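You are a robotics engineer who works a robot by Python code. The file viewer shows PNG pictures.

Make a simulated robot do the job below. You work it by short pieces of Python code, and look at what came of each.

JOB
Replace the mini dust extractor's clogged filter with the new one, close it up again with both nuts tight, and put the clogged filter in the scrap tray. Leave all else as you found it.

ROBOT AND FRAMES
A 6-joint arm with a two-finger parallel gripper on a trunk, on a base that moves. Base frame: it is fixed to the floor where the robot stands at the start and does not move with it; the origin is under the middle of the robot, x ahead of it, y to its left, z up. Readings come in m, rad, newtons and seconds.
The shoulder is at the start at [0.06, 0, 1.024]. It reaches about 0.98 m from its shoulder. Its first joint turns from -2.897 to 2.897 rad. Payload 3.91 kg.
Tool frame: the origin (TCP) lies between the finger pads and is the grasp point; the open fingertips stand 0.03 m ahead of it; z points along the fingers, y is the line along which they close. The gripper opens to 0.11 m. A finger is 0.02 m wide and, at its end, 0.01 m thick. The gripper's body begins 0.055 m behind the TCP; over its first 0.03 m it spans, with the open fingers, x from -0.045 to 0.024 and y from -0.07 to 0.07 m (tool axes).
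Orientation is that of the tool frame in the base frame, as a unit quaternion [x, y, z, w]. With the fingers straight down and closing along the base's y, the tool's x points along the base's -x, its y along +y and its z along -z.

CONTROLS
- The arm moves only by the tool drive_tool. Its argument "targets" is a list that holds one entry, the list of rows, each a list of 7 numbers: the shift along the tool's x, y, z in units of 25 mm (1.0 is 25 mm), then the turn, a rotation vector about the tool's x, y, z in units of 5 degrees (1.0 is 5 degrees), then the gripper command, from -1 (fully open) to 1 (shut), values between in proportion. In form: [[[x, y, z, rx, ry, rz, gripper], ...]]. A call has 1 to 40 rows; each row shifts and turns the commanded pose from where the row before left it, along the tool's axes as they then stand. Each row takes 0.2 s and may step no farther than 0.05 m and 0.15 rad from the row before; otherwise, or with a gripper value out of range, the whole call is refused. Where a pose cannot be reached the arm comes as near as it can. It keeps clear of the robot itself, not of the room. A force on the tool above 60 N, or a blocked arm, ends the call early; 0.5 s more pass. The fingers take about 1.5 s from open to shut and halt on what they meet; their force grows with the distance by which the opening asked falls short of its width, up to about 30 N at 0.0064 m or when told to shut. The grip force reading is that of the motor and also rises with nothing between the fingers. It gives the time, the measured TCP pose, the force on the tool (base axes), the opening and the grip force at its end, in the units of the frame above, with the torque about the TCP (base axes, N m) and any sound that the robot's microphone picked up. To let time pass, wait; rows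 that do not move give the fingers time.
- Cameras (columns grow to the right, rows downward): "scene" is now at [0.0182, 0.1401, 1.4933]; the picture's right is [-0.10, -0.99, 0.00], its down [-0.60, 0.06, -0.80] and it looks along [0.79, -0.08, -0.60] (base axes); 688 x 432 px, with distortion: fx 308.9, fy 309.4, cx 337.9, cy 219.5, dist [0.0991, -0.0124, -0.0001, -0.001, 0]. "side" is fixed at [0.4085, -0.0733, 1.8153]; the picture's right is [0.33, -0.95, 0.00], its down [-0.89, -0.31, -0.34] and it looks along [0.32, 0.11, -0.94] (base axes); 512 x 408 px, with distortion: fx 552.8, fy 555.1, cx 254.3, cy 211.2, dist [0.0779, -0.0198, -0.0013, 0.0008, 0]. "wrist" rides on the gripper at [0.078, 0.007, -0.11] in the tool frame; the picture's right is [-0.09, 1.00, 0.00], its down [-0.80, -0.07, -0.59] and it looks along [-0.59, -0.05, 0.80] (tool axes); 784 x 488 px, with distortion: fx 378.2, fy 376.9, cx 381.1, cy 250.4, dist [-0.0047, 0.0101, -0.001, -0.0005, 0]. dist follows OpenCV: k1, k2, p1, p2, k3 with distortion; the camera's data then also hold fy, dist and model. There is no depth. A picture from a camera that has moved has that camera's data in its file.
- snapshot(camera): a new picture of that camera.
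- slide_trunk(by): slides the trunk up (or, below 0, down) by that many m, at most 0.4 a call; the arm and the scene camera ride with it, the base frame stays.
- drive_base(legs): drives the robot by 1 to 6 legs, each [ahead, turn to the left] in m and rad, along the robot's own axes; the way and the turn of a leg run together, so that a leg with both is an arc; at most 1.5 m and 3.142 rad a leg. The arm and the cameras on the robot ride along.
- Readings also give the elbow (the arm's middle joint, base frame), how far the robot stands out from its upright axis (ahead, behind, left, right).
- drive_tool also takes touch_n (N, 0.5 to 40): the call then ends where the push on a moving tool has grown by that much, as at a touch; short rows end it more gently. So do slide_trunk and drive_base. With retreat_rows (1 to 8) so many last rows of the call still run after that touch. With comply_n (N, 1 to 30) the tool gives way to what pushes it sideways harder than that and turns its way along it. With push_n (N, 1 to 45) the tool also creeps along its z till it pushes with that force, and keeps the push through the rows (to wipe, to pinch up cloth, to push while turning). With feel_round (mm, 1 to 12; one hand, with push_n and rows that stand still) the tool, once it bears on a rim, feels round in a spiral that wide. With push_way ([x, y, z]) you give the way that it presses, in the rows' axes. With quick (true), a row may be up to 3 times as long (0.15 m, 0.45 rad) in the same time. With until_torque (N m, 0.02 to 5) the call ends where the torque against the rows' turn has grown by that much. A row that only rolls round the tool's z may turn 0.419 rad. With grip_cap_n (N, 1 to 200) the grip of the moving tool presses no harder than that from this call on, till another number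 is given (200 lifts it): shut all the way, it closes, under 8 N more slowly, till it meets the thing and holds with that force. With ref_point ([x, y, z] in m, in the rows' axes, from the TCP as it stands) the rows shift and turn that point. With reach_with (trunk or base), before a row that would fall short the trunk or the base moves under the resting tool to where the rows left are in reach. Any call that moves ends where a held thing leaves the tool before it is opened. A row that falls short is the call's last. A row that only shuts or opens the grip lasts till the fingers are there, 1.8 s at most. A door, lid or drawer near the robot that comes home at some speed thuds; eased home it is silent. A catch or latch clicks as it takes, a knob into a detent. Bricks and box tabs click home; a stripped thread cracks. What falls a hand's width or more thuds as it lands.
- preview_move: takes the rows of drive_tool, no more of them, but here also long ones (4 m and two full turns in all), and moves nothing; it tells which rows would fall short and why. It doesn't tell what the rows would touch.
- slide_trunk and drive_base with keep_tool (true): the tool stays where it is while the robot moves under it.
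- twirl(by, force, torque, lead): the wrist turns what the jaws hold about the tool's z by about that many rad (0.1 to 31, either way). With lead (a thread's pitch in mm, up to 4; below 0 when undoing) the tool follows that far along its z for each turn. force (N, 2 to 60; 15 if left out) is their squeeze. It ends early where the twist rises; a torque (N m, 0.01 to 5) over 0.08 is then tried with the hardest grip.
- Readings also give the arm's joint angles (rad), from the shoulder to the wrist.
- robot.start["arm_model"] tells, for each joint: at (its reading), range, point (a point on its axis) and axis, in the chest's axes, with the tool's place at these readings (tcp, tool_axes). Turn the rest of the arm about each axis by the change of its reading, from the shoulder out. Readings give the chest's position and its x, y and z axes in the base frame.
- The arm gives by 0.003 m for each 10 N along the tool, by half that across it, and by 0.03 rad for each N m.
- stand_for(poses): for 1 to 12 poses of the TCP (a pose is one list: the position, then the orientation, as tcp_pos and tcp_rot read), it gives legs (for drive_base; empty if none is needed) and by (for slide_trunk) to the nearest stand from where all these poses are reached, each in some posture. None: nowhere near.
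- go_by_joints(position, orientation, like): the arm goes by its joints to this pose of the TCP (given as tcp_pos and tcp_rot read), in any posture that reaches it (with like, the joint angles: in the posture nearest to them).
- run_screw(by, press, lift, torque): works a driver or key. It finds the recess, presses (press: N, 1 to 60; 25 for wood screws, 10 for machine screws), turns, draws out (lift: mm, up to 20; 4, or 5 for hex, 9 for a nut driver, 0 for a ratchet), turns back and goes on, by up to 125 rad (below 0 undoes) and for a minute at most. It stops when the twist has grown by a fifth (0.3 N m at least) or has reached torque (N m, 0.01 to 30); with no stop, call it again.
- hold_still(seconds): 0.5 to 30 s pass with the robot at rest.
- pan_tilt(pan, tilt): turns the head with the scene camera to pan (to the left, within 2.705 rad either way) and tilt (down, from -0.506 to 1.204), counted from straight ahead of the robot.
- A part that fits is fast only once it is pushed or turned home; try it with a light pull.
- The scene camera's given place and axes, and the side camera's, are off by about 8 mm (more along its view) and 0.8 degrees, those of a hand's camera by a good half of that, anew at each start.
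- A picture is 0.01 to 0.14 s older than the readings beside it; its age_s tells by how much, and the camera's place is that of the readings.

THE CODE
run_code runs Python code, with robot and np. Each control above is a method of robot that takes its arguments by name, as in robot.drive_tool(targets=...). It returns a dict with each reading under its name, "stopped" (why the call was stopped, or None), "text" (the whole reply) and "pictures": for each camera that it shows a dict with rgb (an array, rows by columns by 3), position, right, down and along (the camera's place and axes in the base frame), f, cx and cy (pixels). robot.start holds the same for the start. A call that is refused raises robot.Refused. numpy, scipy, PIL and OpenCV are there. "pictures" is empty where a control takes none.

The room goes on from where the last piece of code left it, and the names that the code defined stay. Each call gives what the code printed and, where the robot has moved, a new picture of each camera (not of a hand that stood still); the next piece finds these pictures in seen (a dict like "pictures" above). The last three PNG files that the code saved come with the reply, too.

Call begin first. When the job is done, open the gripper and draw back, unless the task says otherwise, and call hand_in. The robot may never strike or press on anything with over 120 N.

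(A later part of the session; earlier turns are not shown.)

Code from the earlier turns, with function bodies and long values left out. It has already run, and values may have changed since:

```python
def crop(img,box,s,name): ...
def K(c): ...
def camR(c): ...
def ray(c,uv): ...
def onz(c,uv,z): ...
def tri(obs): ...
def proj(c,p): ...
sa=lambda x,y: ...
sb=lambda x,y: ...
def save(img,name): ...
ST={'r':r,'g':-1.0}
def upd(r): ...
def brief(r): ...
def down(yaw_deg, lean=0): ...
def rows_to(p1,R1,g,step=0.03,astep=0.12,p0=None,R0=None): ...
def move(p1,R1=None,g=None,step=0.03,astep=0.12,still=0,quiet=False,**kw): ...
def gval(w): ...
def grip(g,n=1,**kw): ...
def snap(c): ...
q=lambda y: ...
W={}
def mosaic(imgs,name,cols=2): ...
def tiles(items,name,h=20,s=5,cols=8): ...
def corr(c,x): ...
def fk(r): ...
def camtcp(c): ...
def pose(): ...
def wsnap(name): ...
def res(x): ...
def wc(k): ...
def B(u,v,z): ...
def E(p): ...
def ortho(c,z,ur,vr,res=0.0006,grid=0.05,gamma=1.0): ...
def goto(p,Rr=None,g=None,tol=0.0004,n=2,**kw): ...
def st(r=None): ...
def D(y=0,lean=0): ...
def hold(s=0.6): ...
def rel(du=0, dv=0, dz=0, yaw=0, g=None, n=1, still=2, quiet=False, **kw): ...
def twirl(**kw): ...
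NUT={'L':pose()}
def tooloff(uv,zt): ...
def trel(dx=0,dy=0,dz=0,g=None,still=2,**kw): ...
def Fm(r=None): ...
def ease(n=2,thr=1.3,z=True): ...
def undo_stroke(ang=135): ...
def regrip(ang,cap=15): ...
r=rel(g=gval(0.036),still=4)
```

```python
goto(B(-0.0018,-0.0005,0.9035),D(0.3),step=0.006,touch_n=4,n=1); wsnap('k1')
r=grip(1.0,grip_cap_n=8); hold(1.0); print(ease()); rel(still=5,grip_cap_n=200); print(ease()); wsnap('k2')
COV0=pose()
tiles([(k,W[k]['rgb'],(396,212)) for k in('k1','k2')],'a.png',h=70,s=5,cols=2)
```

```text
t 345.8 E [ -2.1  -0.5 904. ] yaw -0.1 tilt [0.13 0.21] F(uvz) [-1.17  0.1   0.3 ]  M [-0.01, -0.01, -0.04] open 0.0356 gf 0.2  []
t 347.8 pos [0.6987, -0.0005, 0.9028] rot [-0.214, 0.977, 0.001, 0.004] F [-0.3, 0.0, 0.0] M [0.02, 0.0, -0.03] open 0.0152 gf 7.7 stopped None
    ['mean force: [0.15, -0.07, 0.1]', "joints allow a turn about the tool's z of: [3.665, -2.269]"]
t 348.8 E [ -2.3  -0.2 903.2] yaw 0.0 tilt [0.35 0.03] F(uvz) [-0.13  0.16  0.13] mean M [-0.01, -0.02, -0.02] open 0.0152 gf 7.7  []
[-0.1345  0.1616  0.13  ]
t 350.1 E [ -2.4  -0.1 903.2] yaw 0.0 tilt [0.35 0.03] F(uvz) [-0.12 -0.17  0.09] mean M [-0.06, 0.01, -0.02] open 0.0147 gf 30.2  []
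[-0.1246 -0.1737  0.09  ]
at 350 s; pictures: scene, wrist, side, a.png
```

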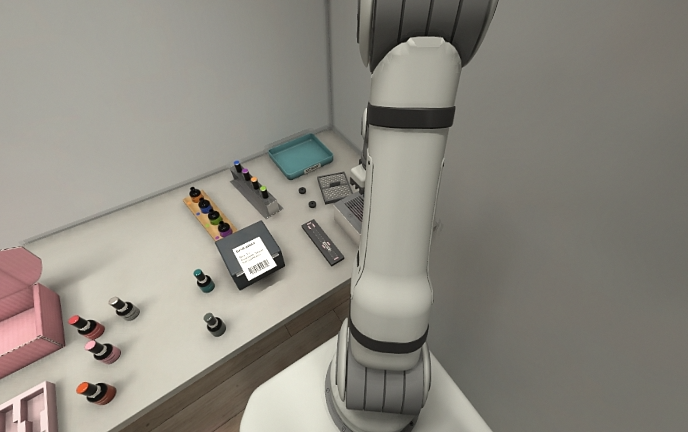

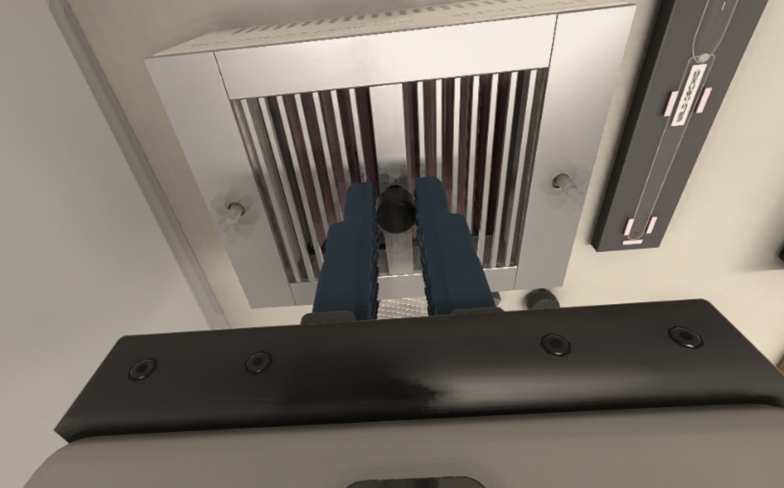

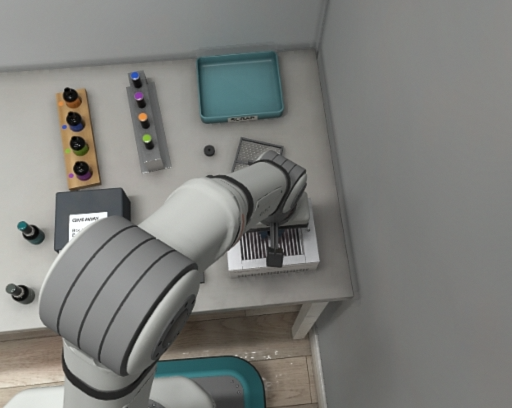

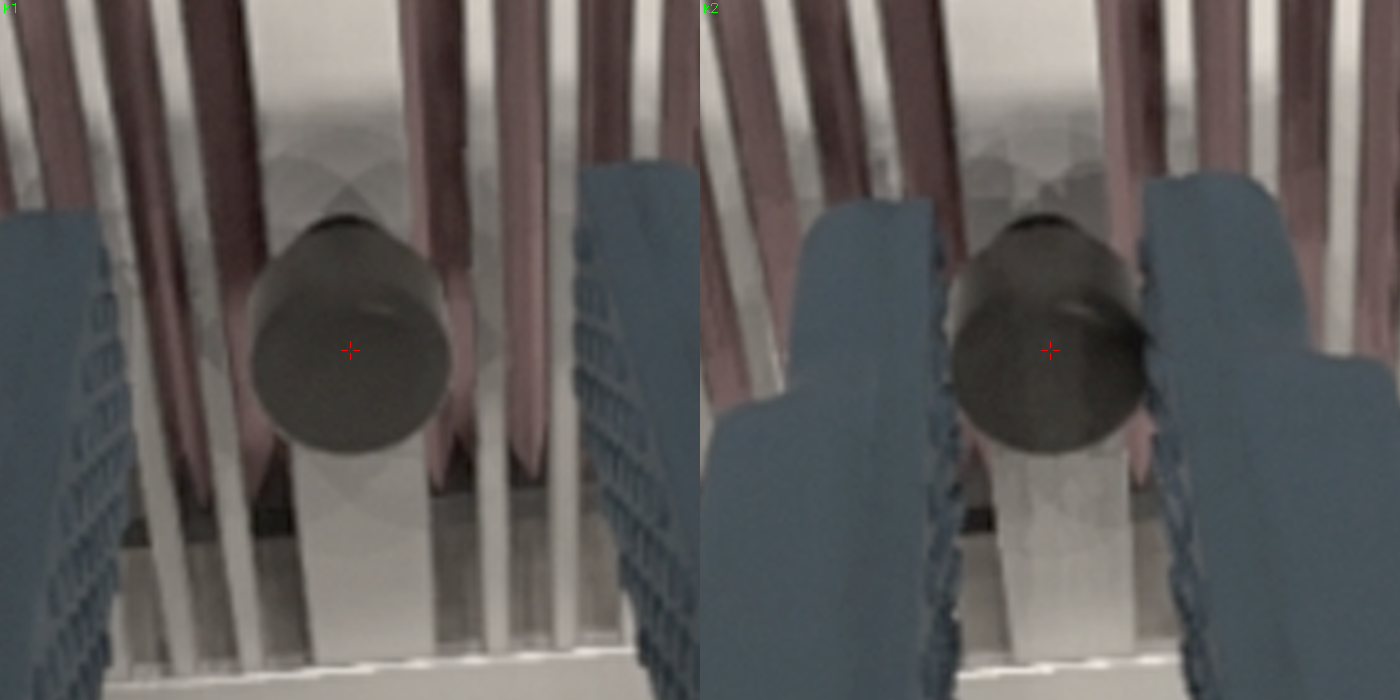

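```python
r=rel(dz=5,n=4,still=3,touch_n=5); wsnap('k3')
if not r['stopped']: r=rel(dz=15,n=8,still=3,touch_n=4); wsnap('k4')
if not r['stopped']: r=rel(dz=30,n=6,still=3); wsnap('k5')
mosaic([W[k]['rgb'][:330] for k in('k3','k4') if k in W],'a.png',1)
```

```text
t 351.7 E [ -2.5  -0.  908.3] yaw -0.1 tilt [ 0.4 -0. ] F(uvz) [-0.13  0.35 -0.94] mean M [0.0, 0.01, -0.03] open 0.0147 gf 29.6  []
t 354.1 E [ -2.9  -0.7 924.3] yaw -0.1 tilt [0.36 0.05] F(uvz) [-0.06  0.24 -1.39] mean M [-0.03, 0.04, -0.02] open 0.0147 gf 29.8  []
t 356.0 E [ -1.8  -0.3 954.4] yaw -0.2 tilt [0.37 0.07] F(uvz) [ 0.04  0.17 -0.88] mean M [0.0, -0.01, 0.0] open 0.0147 gf 29.9  []
at 356 s; pictures: scene, wrist, side, a.png
```

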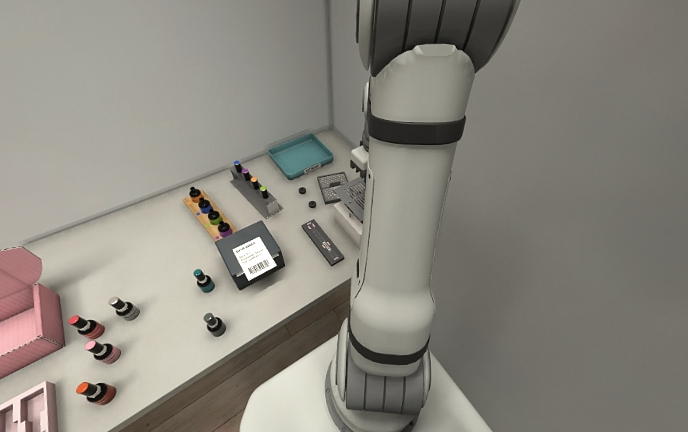

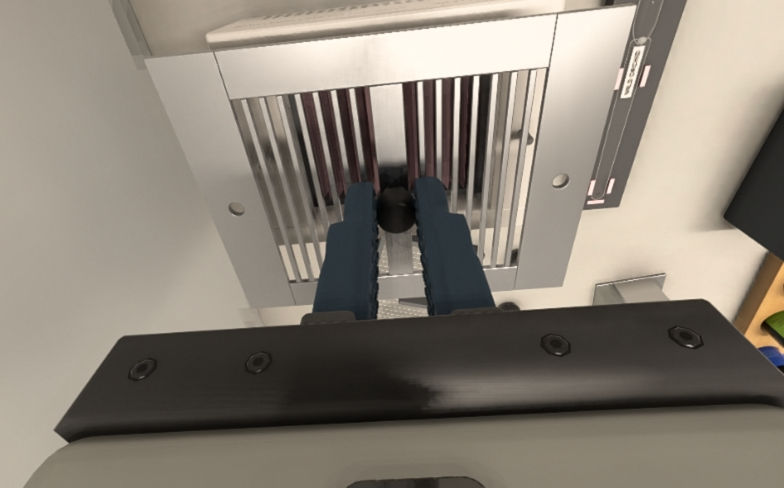

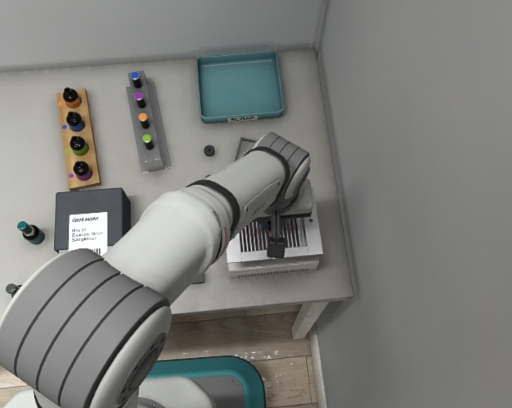

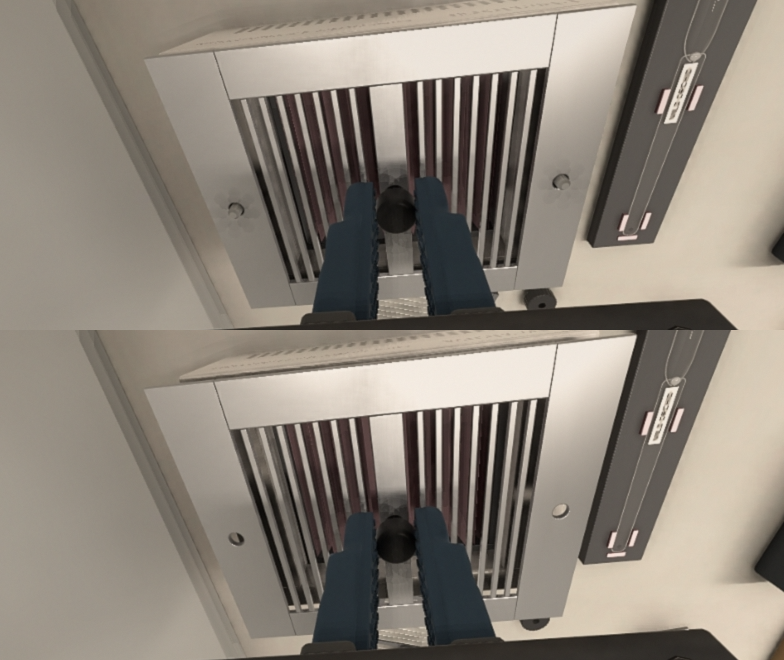

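```python
move(B(-0.002,0.0,1.01),D(0),step=0.02,quiet=True)
move(B(0.22,0.515,1.01),D(0),step=0.02,quiet=True)
goto(B(0.22,0.515,0.92),D(0),step=0.02,n=0); wsnap('k6'); save(W['k6']['rgb'],'a.png')
goto(B(0.22,0.515,0.86),D(0),step=0.005,n=1,touch_n=3); wsnap('k7')
```

```text
t 365.0 E [219.4 515.8 919.1] yaw 0.0 tilt [-0.09  0.08] F(uvz) [-0.47  0.66 -1.3 ]  M [-0.01, 0.01, 0.0] open 0.0147 gf 30.1  []
t 368.4 E [220.3 514.8 861. ] yaw -0.2 tilt [ 0.36 -0.16] F(uvz) [-1.13  0.41 -1.2 ]  M [0.01, 0.02, -0.01] open 0.0147 gf 29.4  []
at 368 s; pictures: scene, wrist, side, a.png
```

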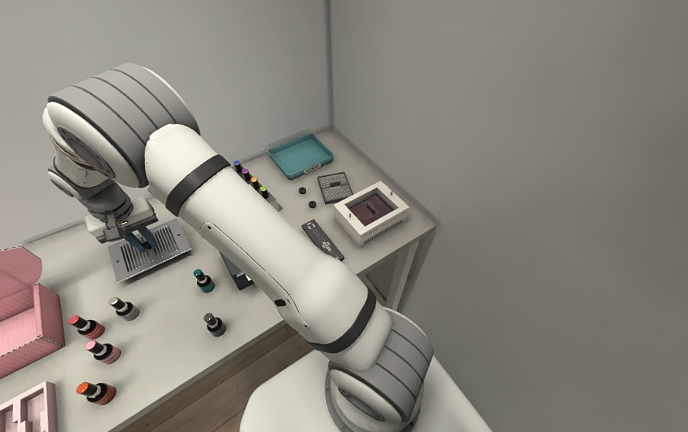

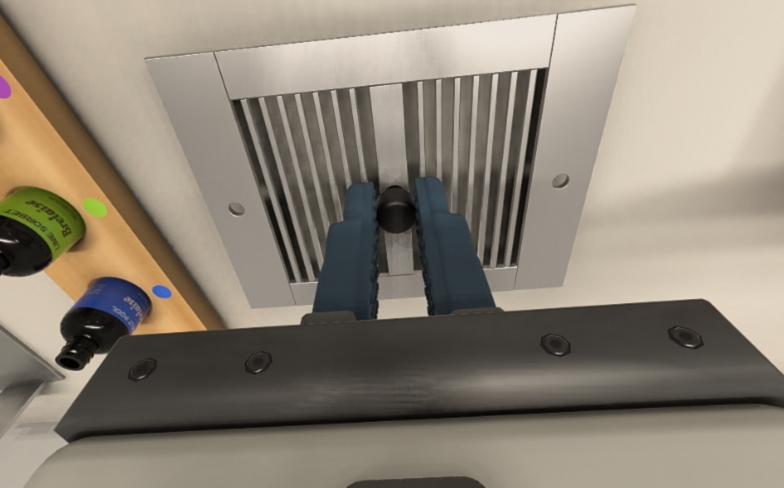

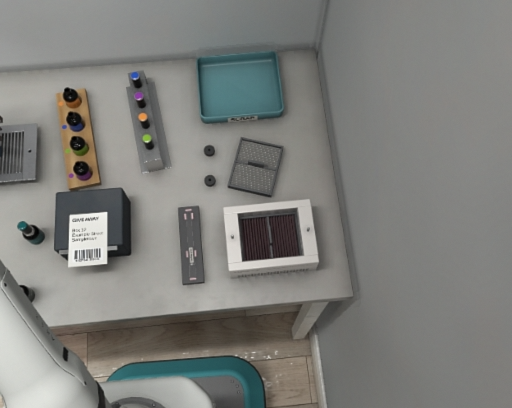

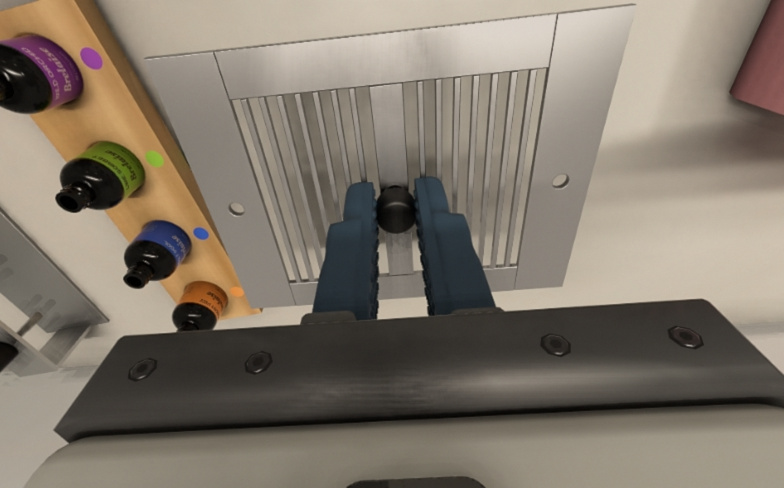

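```python
r=rel(dz=-30,n=20,still=0,touch_n=3)
hold(); COV1=pose(); wsnap('k8')
r=rel(g=gval(0.032),still=4); wsnap('k9')
rel(dz=30,n=4); rel(dz=140,n=5)
move(B(-0.002,0.0,1.0),D(0),quiet=True)
goto(B(-0.002,0.0,0.93),D(0),n=0); wsnap('f0')
goto(B(-0.002,0.0,0.93),D(-90),n=0); wsnap('f1')
mosaic([W[k]['rgb'][:330] for k in('k8','k9')],'a.png',1)
crop(W['f0']['rgb'],(150,0,630,330),2.8,'b.png');crop(W['f1']['rgb'],(150,0,630,330),2.8,'c.png')
```

```text
t 372.4 E [220.8 514.9 837.8] yaw -0.0 tilt [ 0.35 -0.15] F(uvz) [ 0.   0.  -1.4]  M [0.0, -0.01, -0.04] open 0.0147 gf 29.9 stopped in row 18: the force on the tool changed by as much as was asked; the commanded pose now lies on the row's line, as far along as the tool got []
t 373.0 E [220.9 514.7 837.9] yaw -0.1 tilt [ 0.38 -0.22] F(uvz) [ 0.06  0.06 -0.93] mean M [-0.02, 0.0, -0.01] open 0.0147 gf 29.5  []
t 374.6 E [220.9 514.7 837. ] yaw -0.1 tilt [ 0.33 -0.25] F(uvz) [-0.19 -0.11 -0.41] mean M [0.02, -0.01, -0.01] open 0.0315 gf 0.0  []
t 375.9 E [220.4 515.3 867.6] yaw -0.1 tilt [ 0.3  -0.19] F(uvz) [-0.04 -0.3   0.24] mean M [0.0, -0.02, 0.02] open 0.0315 gf 0.0  []
t 377.5 E [ 220.2  513.  1007.4] yaw -0.0 tilt [ 0.32 -0.24] F(uvz) [-0.44  0.1   0.16] mean M [0.0, -0.03, 0.0] open 0.0315 gf 0.1  []
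t 382.7 E [ -2.9  -0.8 930. ] yaw 0.1 tilt [-0.26 -0.12] F(uvz) [-0.26 -0.32  0.4 ]  M [0.04, -0.05, 0.02] open 0.0315 gf 0.0  []
t 385.9 E [ -1.3   0.6 930.4] yaw -90.5 tilt [0.09 0.08] F(uvz) [ 0.23 -0.22 -0.3 ]  M [-0.05, 0.0, 0.04] open 0.0315 gf 0.1  []
at 386 s; pictures: scene, wrist, side, a.png, b.png, c.png
```

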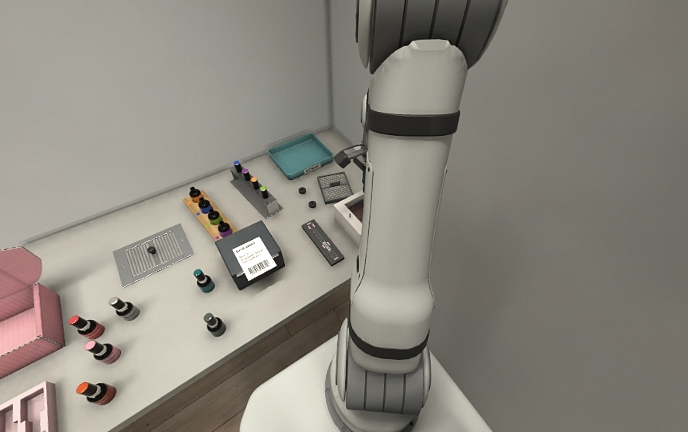

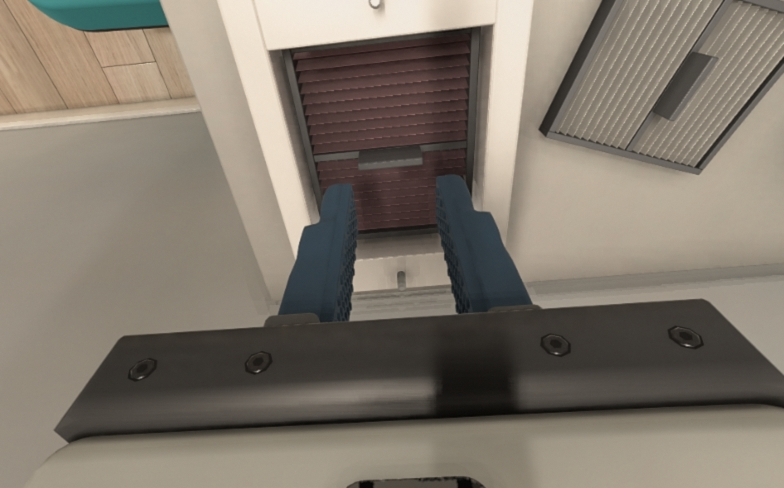

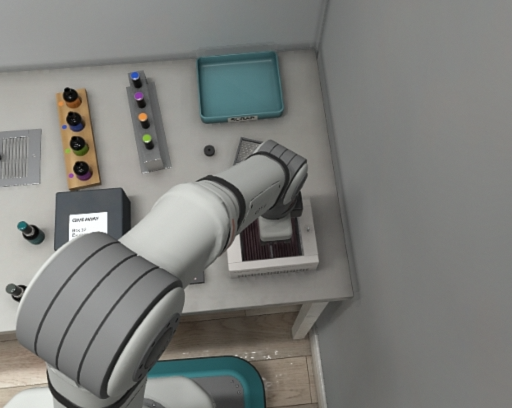

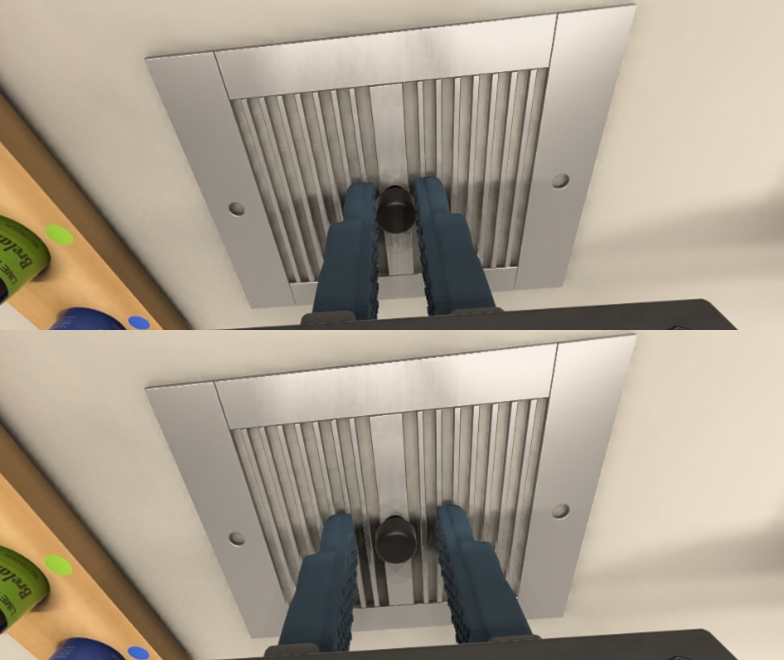

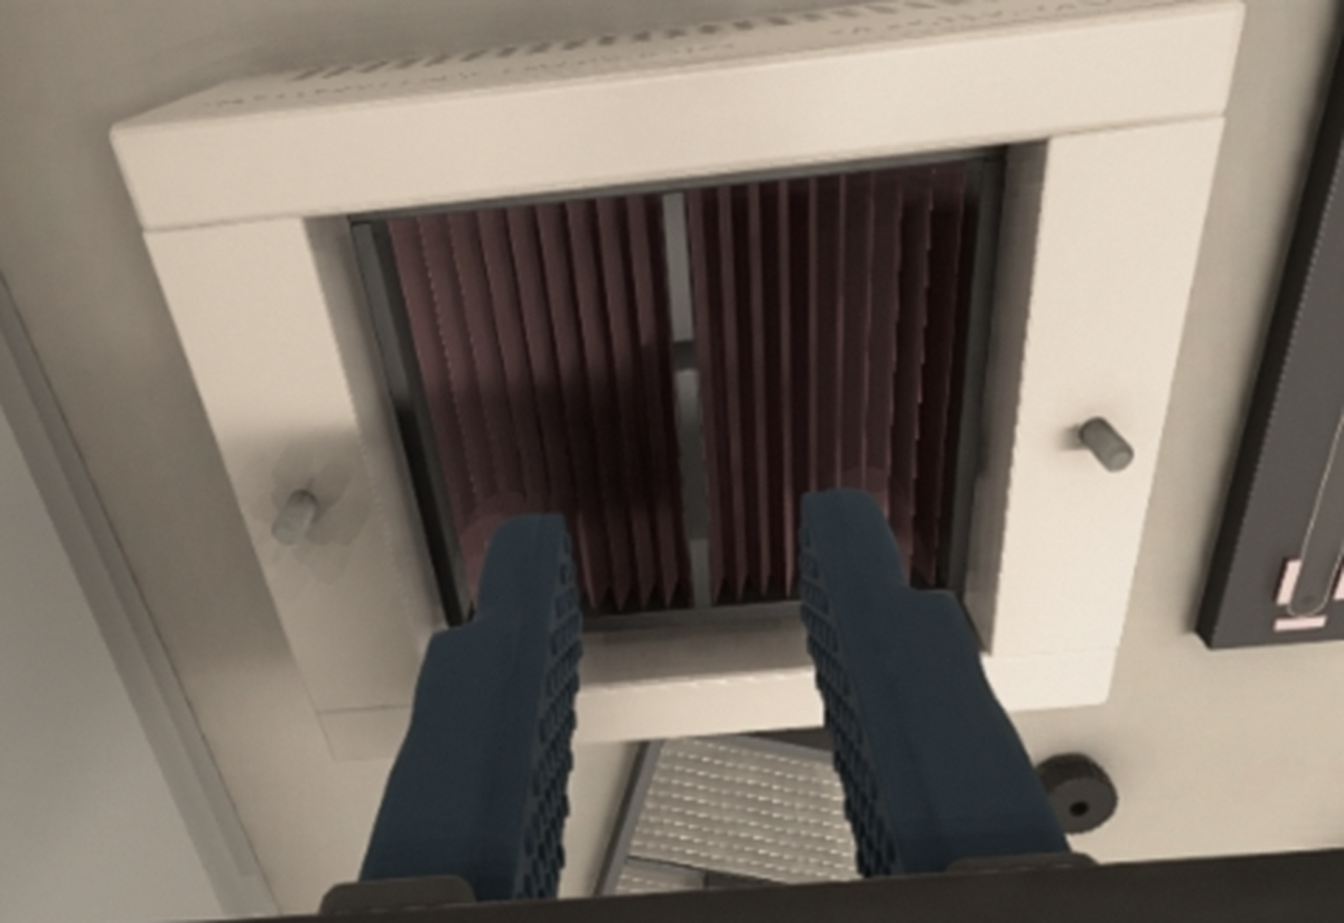

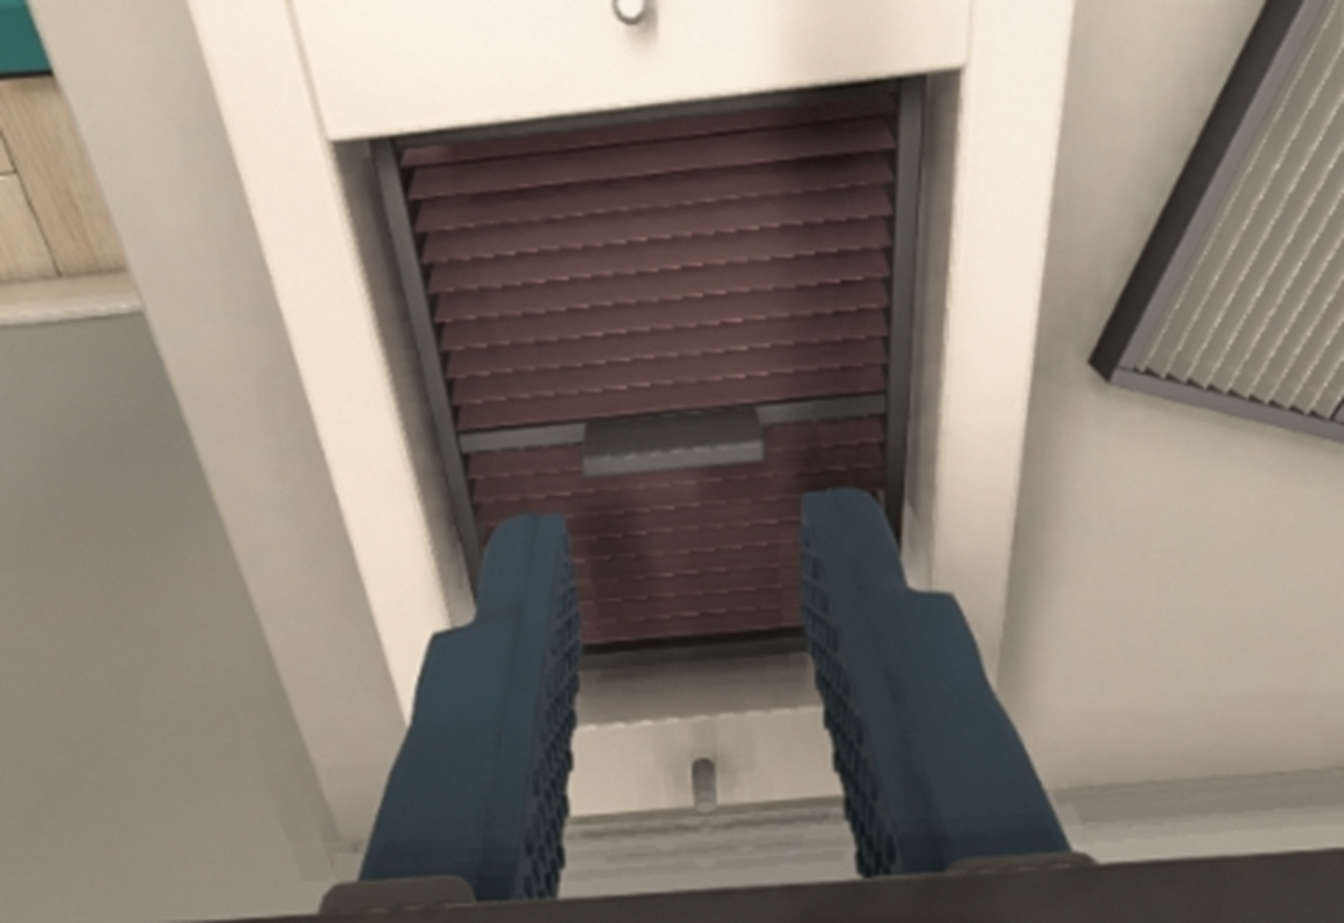

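```python
cc=lambda x,y:(150+(x+.5)/2.8-.5,(y+.5)/2.8-.5)
def T(n,*o):
    p,e=tri([(wc(k),uv) for k,uv in o]); print(n,(E(p)*1000).round(1),e); return p
T('tab near,+v',('f0',cc(697,370)),('f1',cc(583,459)))
T('tab near,-v',('f0',cc(676,372)),('f1',cc(585,474)))
T('tab far,+v',('f0',cc(708,538)),('f1',cc(763,442)))
T('tab far,-v',('f0',cc(688,540)),('f1',cc(763,458)))
T('pocket near +v',('f0',cc(1049,138)),('f1',cc(330,141)))
T('pocket far +v',('f0',cc(990,653)),('f1',cc(965,67)))
T('stud L',('f0',cc(1119,457)),('f1',cc(629,8)))
T('stud R',('f0',cc(288,531)),('f1',cc(706,802)))
T('bar near',('f0',cc(684,193)),('f1',cc(459,434)))
T('tab base near +v',('f0',cc(692,343)),('f1',cc(584,423)))
save(np.hstack([ortho(wc(k),0.867,(-0.075,0.075),(-0.1,0.1),res=0.00025,grid=0.02) for k in('f0','f1')]),'a.png')
save(np.hstack([ortho(wc(k),0.848,(-0.075,0.075),(-0.1,0.1),res=0.00025,grid=0.02) for k in('f0','f1')]),'b.png')
```

```text
tab near,+v [-18.4   2.4 863.9] [0.0002, 0.0002]
tab near,-v [-18.3  -0.9 863.3] [0.0, 0.0]
tab far,+v [ 12.8   2.5 863.8] [0.0003, 0.0003]
tab far,-v [ 12.9  -0.9 863.2] [0.0, 0.0]
pocket near +v [-48.2  55.1 864.9] [0.0002, 0.0002]
pocket far +v [ 42.4  55.8 864.8] [0.0006, 0.0006]
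stud L [ -3.3  67.9 878.2] [0.0005, 0.0005]
stud R [ -2.1 -67.3 877.7] [0.0001, 0.0001]
bar near [-42.4   2.5 847.7] [0.0, 0.0]
tab base near +v [-18.5   2.5 848.8] [0.0003, 0.0003]
at 386 s; pictures: a.png, b.png
```

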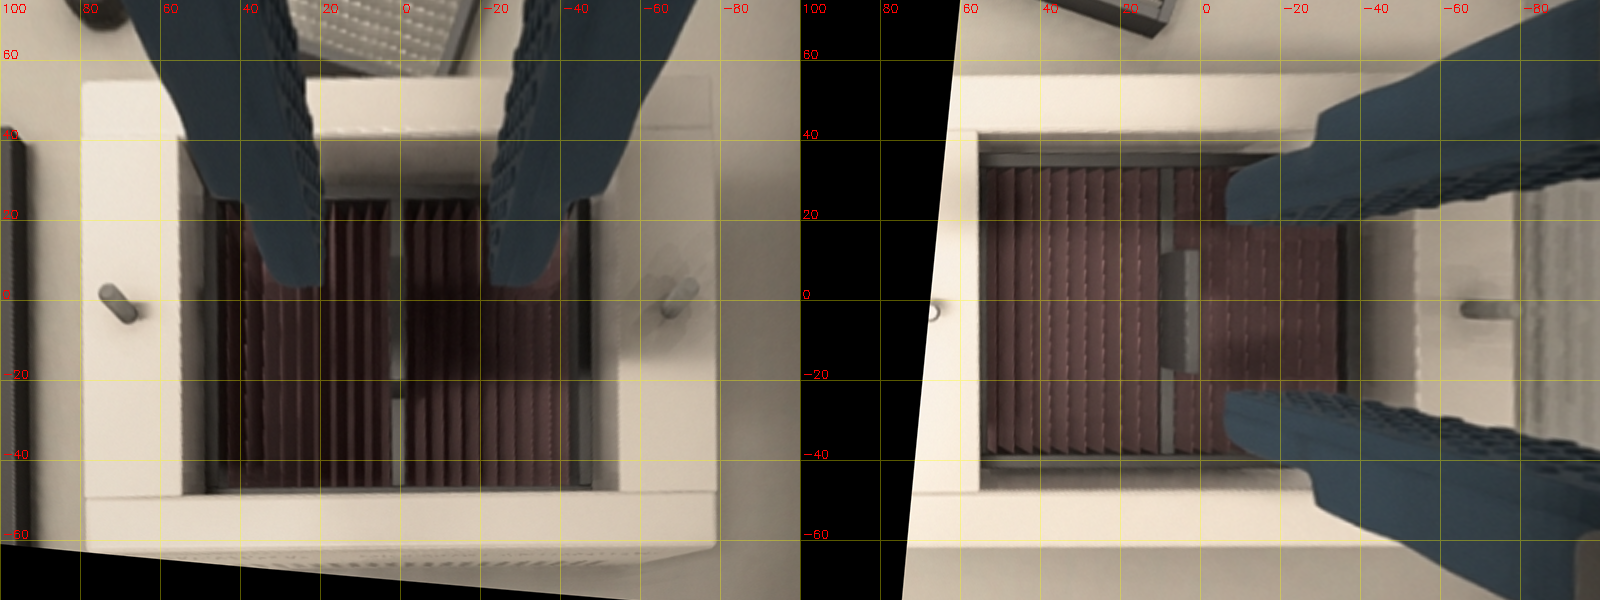

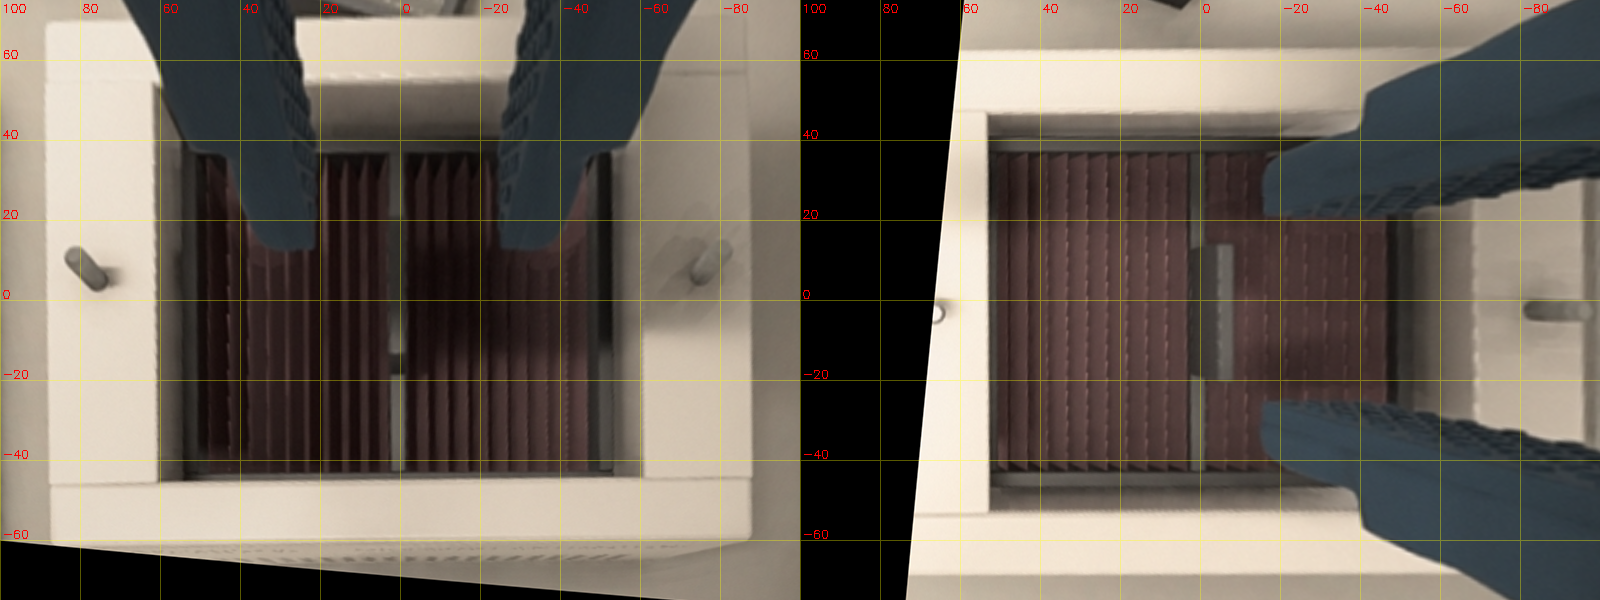

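```python
move(B(-0.0028,0.0008,0.93),D(0.3),g=gval(0.024),quiet=True)
goto(B(-0.0028,0.0008,0.905),D(0.3),n=1,step=0.01)
goto(B(-0.0028,0.0008,0.8815),D(0.3),step=0.004,touch_n=3,n=1); wsnap('f2')
r=grip(1.0,grip_cap_n=15); hold(1.0); print(ease()); wsnap('f3'); FIL0=pose()
tiles([(k,W[k]['rgb'],(396,212)) for k in('f2','f3')],'a.png',h=70,s=5,cols=2)
```

```text
t 390.9 E [ -2.4   0.9 905.3] yaw 0.4 tilt [-0.06  0.35] F(uvz) [0.52 0.42 0.5 ]  M [-0.01, -0.02, 0.0] open 0.0238 gf 0.1  []
t 393.1 E [ -3.7   1.2 881.6] yaw -0.0 tilt [-0.31 -0.1 ] F(uvz) [-0.17 -0.36 -0.6 ]  M [0.03, -0.04, 0.03] open 0.0238 gf 0.1  []
t 394.5 pos [0.6959, -0.0014, 0.8819] rot [-0.216, 0.976, -0.001, -0.002] F [0.8, -1.4, 0.7] M [0.01, 0.02, 0.08] open 0.0029 gf 29.0 stopped None
    ['mean force: [0.15, -0.3, 0.05]', "joints allow a turn about the tool's z of: [3.665, -2.269]"]
t 395.5 E [ -3.6   1.  880.8] yaw 0.2 tilt [-0.34 -0.12] F(uvz) [-0.51 -0.2   0.59] mean M [0.03, -0.01, 0.05] open 0.0033 gf 15.3  []
[-0.513 -0.203  0.59 ]
at 396 s; pictures: scene, wrist, side, a.png
```

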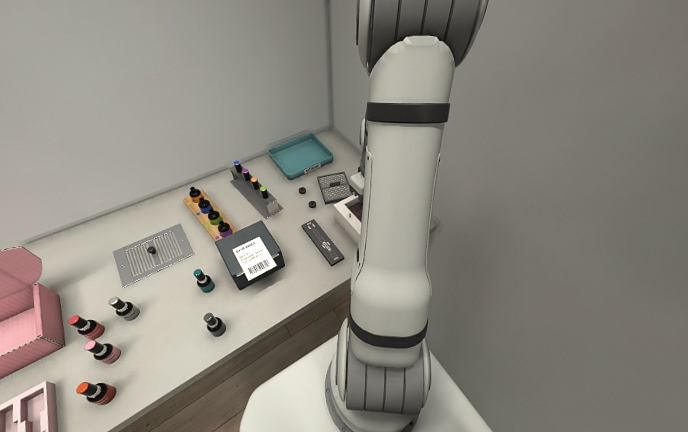

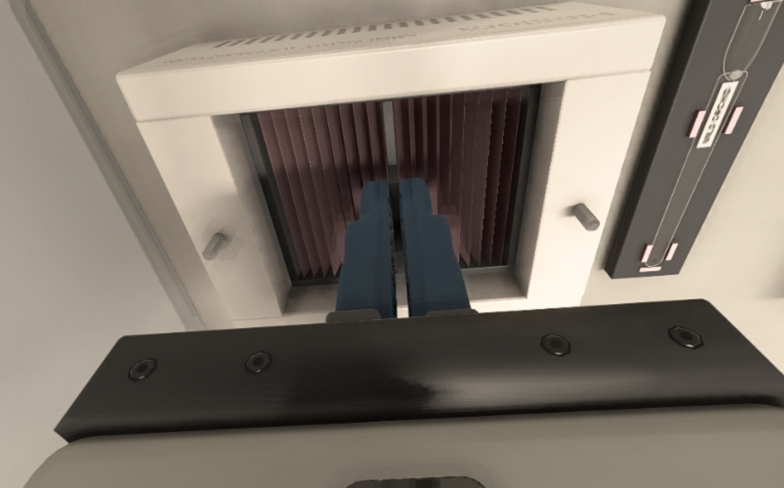

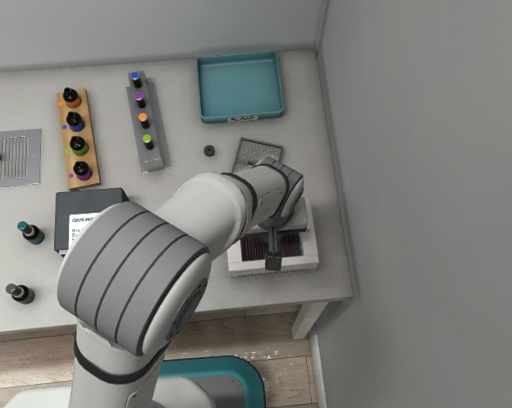

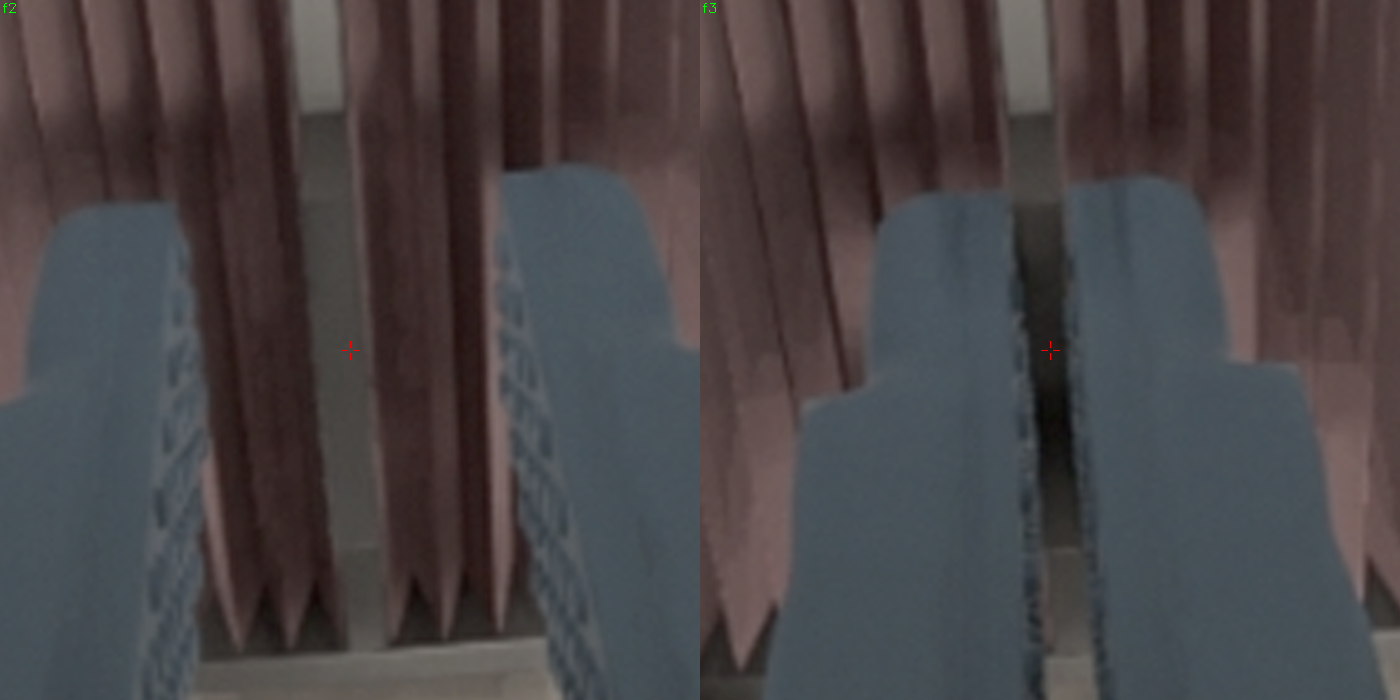

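```python
r=rel(dz=8,n=5,still=3,touch_n=4); wsnap('f4')
if not r['stopped']: r=rel(dz=25,n=10,still=3,touch_n=4); wsnap('f5')
if not r['stopped']: r=rel(dz=40,n=6,still=3); wsnap('f6')
mosaic([W[k]['rgb'][:330] for k in('f4','f5') if k in W],'a.png',1)
```

```text
t 397.3 E [ -4.1   0.8 888.7] yaw 0.1 tilt [-0.3  -0.16] F(uvz) [-0.03 -0.25 -0.04] mean M [-0.05, 0.0, 0.0] open 0.0033 gf 15.6  []
t 400.1 E [ -4.2   1.9 912.4] yaw 0.1 tilt [-0.36 -0.23] F(uvz) [-0.27 -1.73 -0.7 ] mean M [-0.09, -0.05, 0.08] open 0.0033 gf 16.0  []
t 402.0 E [ -3.9   2.  953.4] yaw 0.2 tilt [-0.42 -0.13] F(uvz) [-0.18  0.03 -0.28] mean M [-0.01, 0.04, -0.03] open 0.0033 gf 15.5  []
at 402 s; pictures: scene, wrist, side, a.png
```

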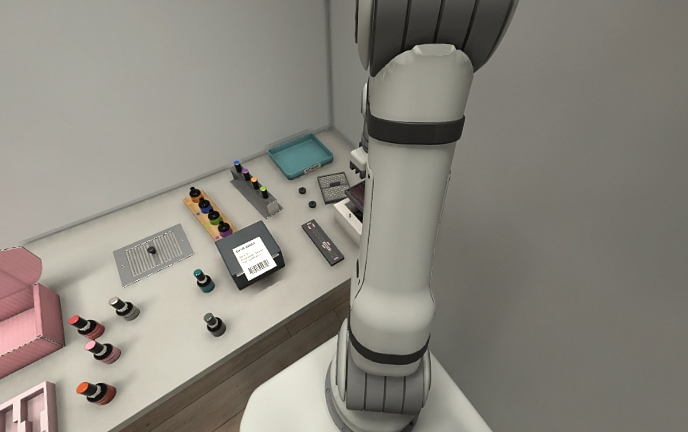

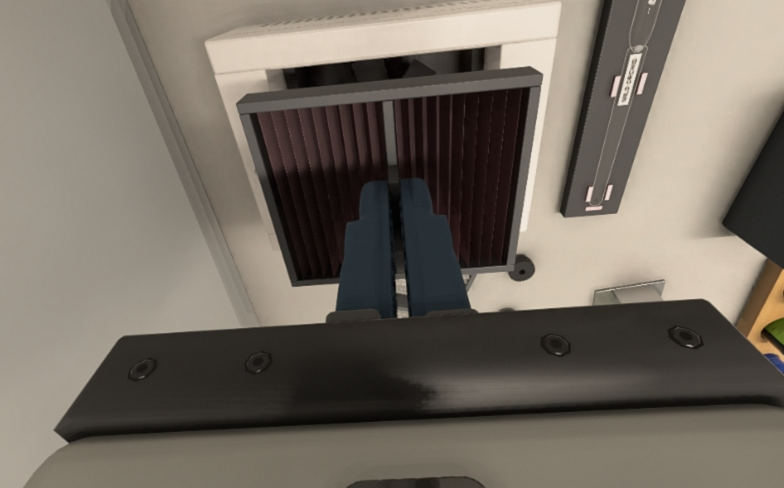

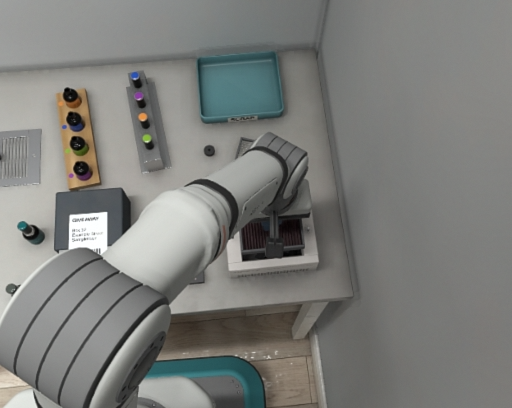

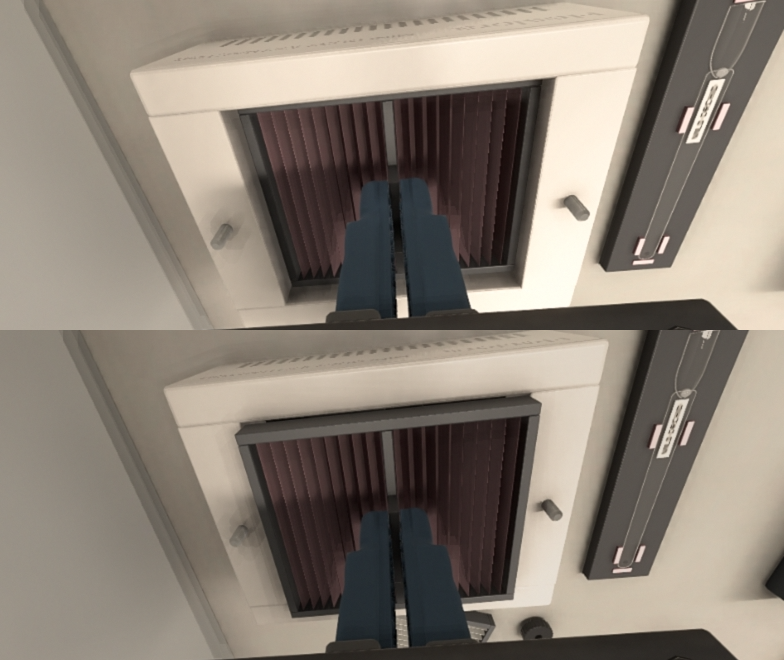

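```python
move(B(0.02,0.03,0.98),D(0),step=0.02,quiet=True)
move(B(0.08,0.14,0.98),D(0),step=0.02,quiet=True)
move(B(0.25,0.14,0.98),D(0),step=0.02,quiet=True)
move(B(0.30,0.04,0.96),D(0),step=0.02,quiet=True,still=1); wsnap('s0')
goto(B(0.335,0.027,0.92),D(0),step=0.01,n=1); wsnap('s1'); print(ST['r']['joint angles'])
save(np.hstack([ortho(wc(k),0.822,(0.22,0.46),(-0.1,0.16),res=0.0004,grid=0.02) for k in('s0','s1')]),'a.png')
```

```text
t 411.2 E [334.7  28.  920.4] yaw -0.0 tilt [0.   0.12] F(uvz) [ 0.23 -0.22 -0.3 ]  M [-0.01, 0.03, 0.01] open 0.0032 gf 15.6  []
[0.298, 0.955, 0.0, 0.984, 0.002, 1.203, -0.325]
at 411 s; pictures: scene, wrist, side, a.png
```

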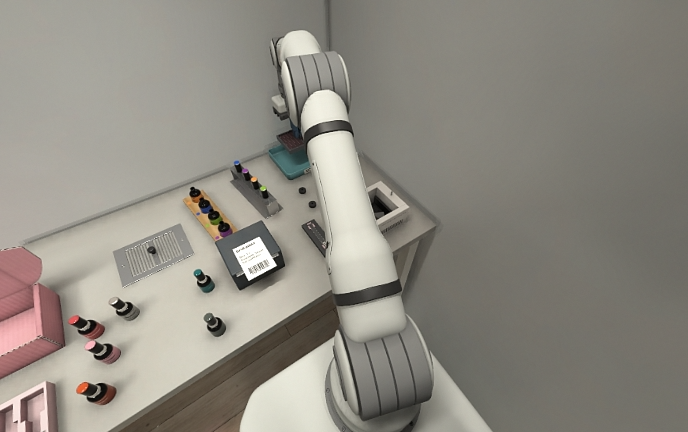

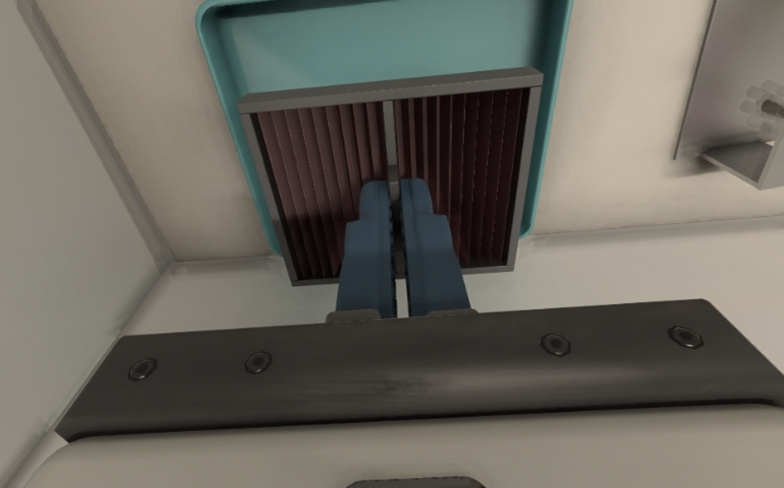

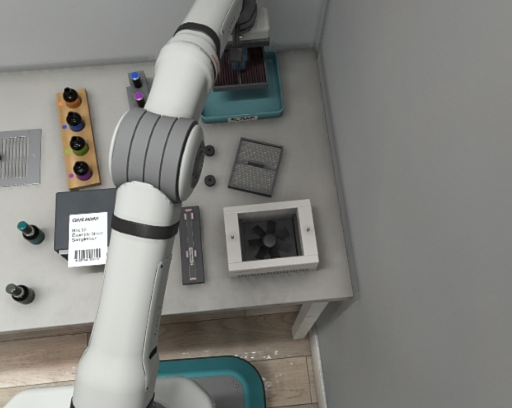

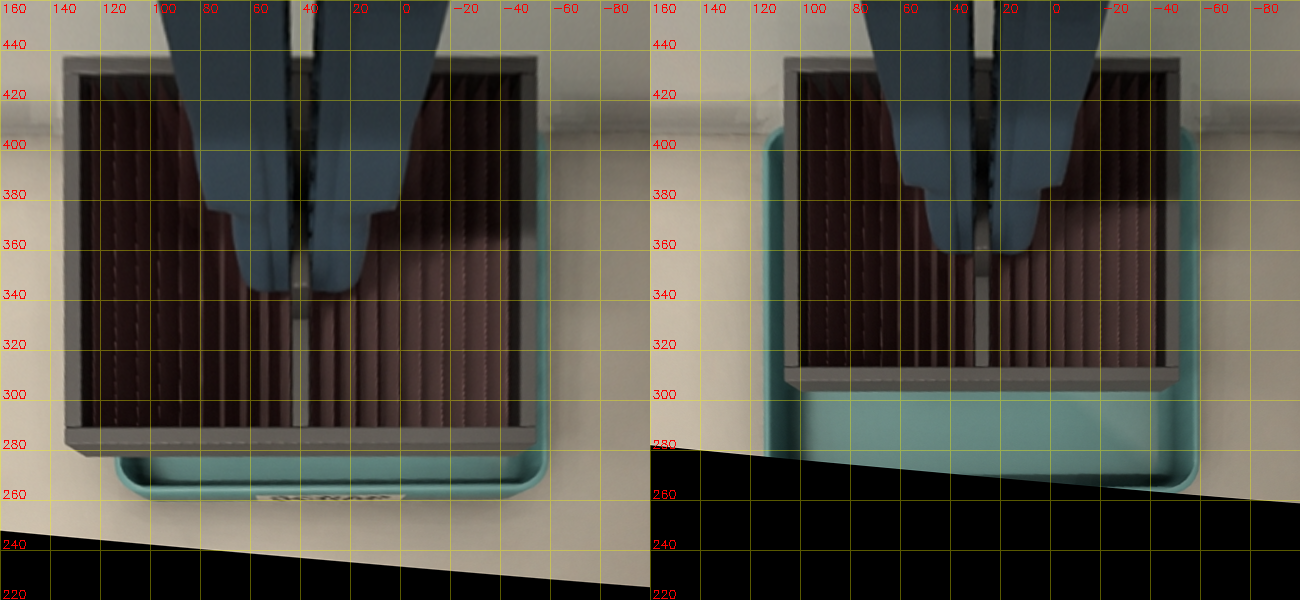

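```python
r=rel(dz=-50,n=14,still=1,touch_n=3)
if not r['stopped']: r=rel(dz=-30,n=20,still=0,touch_n=2.5)
hold(); wsnap('s2')
```

```text
t 414.4 E [336.2  28.4 869.3] yaw 0.0 tilt [0.06 0.14] F(uvz) [-1.47 -0.31 -0.1 ]  M [0.0, 0.01, 0.01] open 0.0032 gf 15.8  []
t 417.7 E [335.8  28.4 851.5] yaw 0.0 tilt [-0.05  0.13] F(uvz) [-0.01  0.45  0.9 ]  M [-0.04, 0.05, -0.01] open 0.0032 gf 16.4 stopped in row 14: the force on the tool changed by as much as was asked; the commanded pose now lies on the row's line, as far along as the tool got []
t 418.3 E [336.2  28.2 851.4] yaw 0.0 tilt [0.06 0.09] F(uvz) [-0.31  0.49  0.51] mean M [-0.04, 0.03, -0.02] open 0.0032 gf 15.6  []
at 418 s; pictures: scene, wrist, side
```

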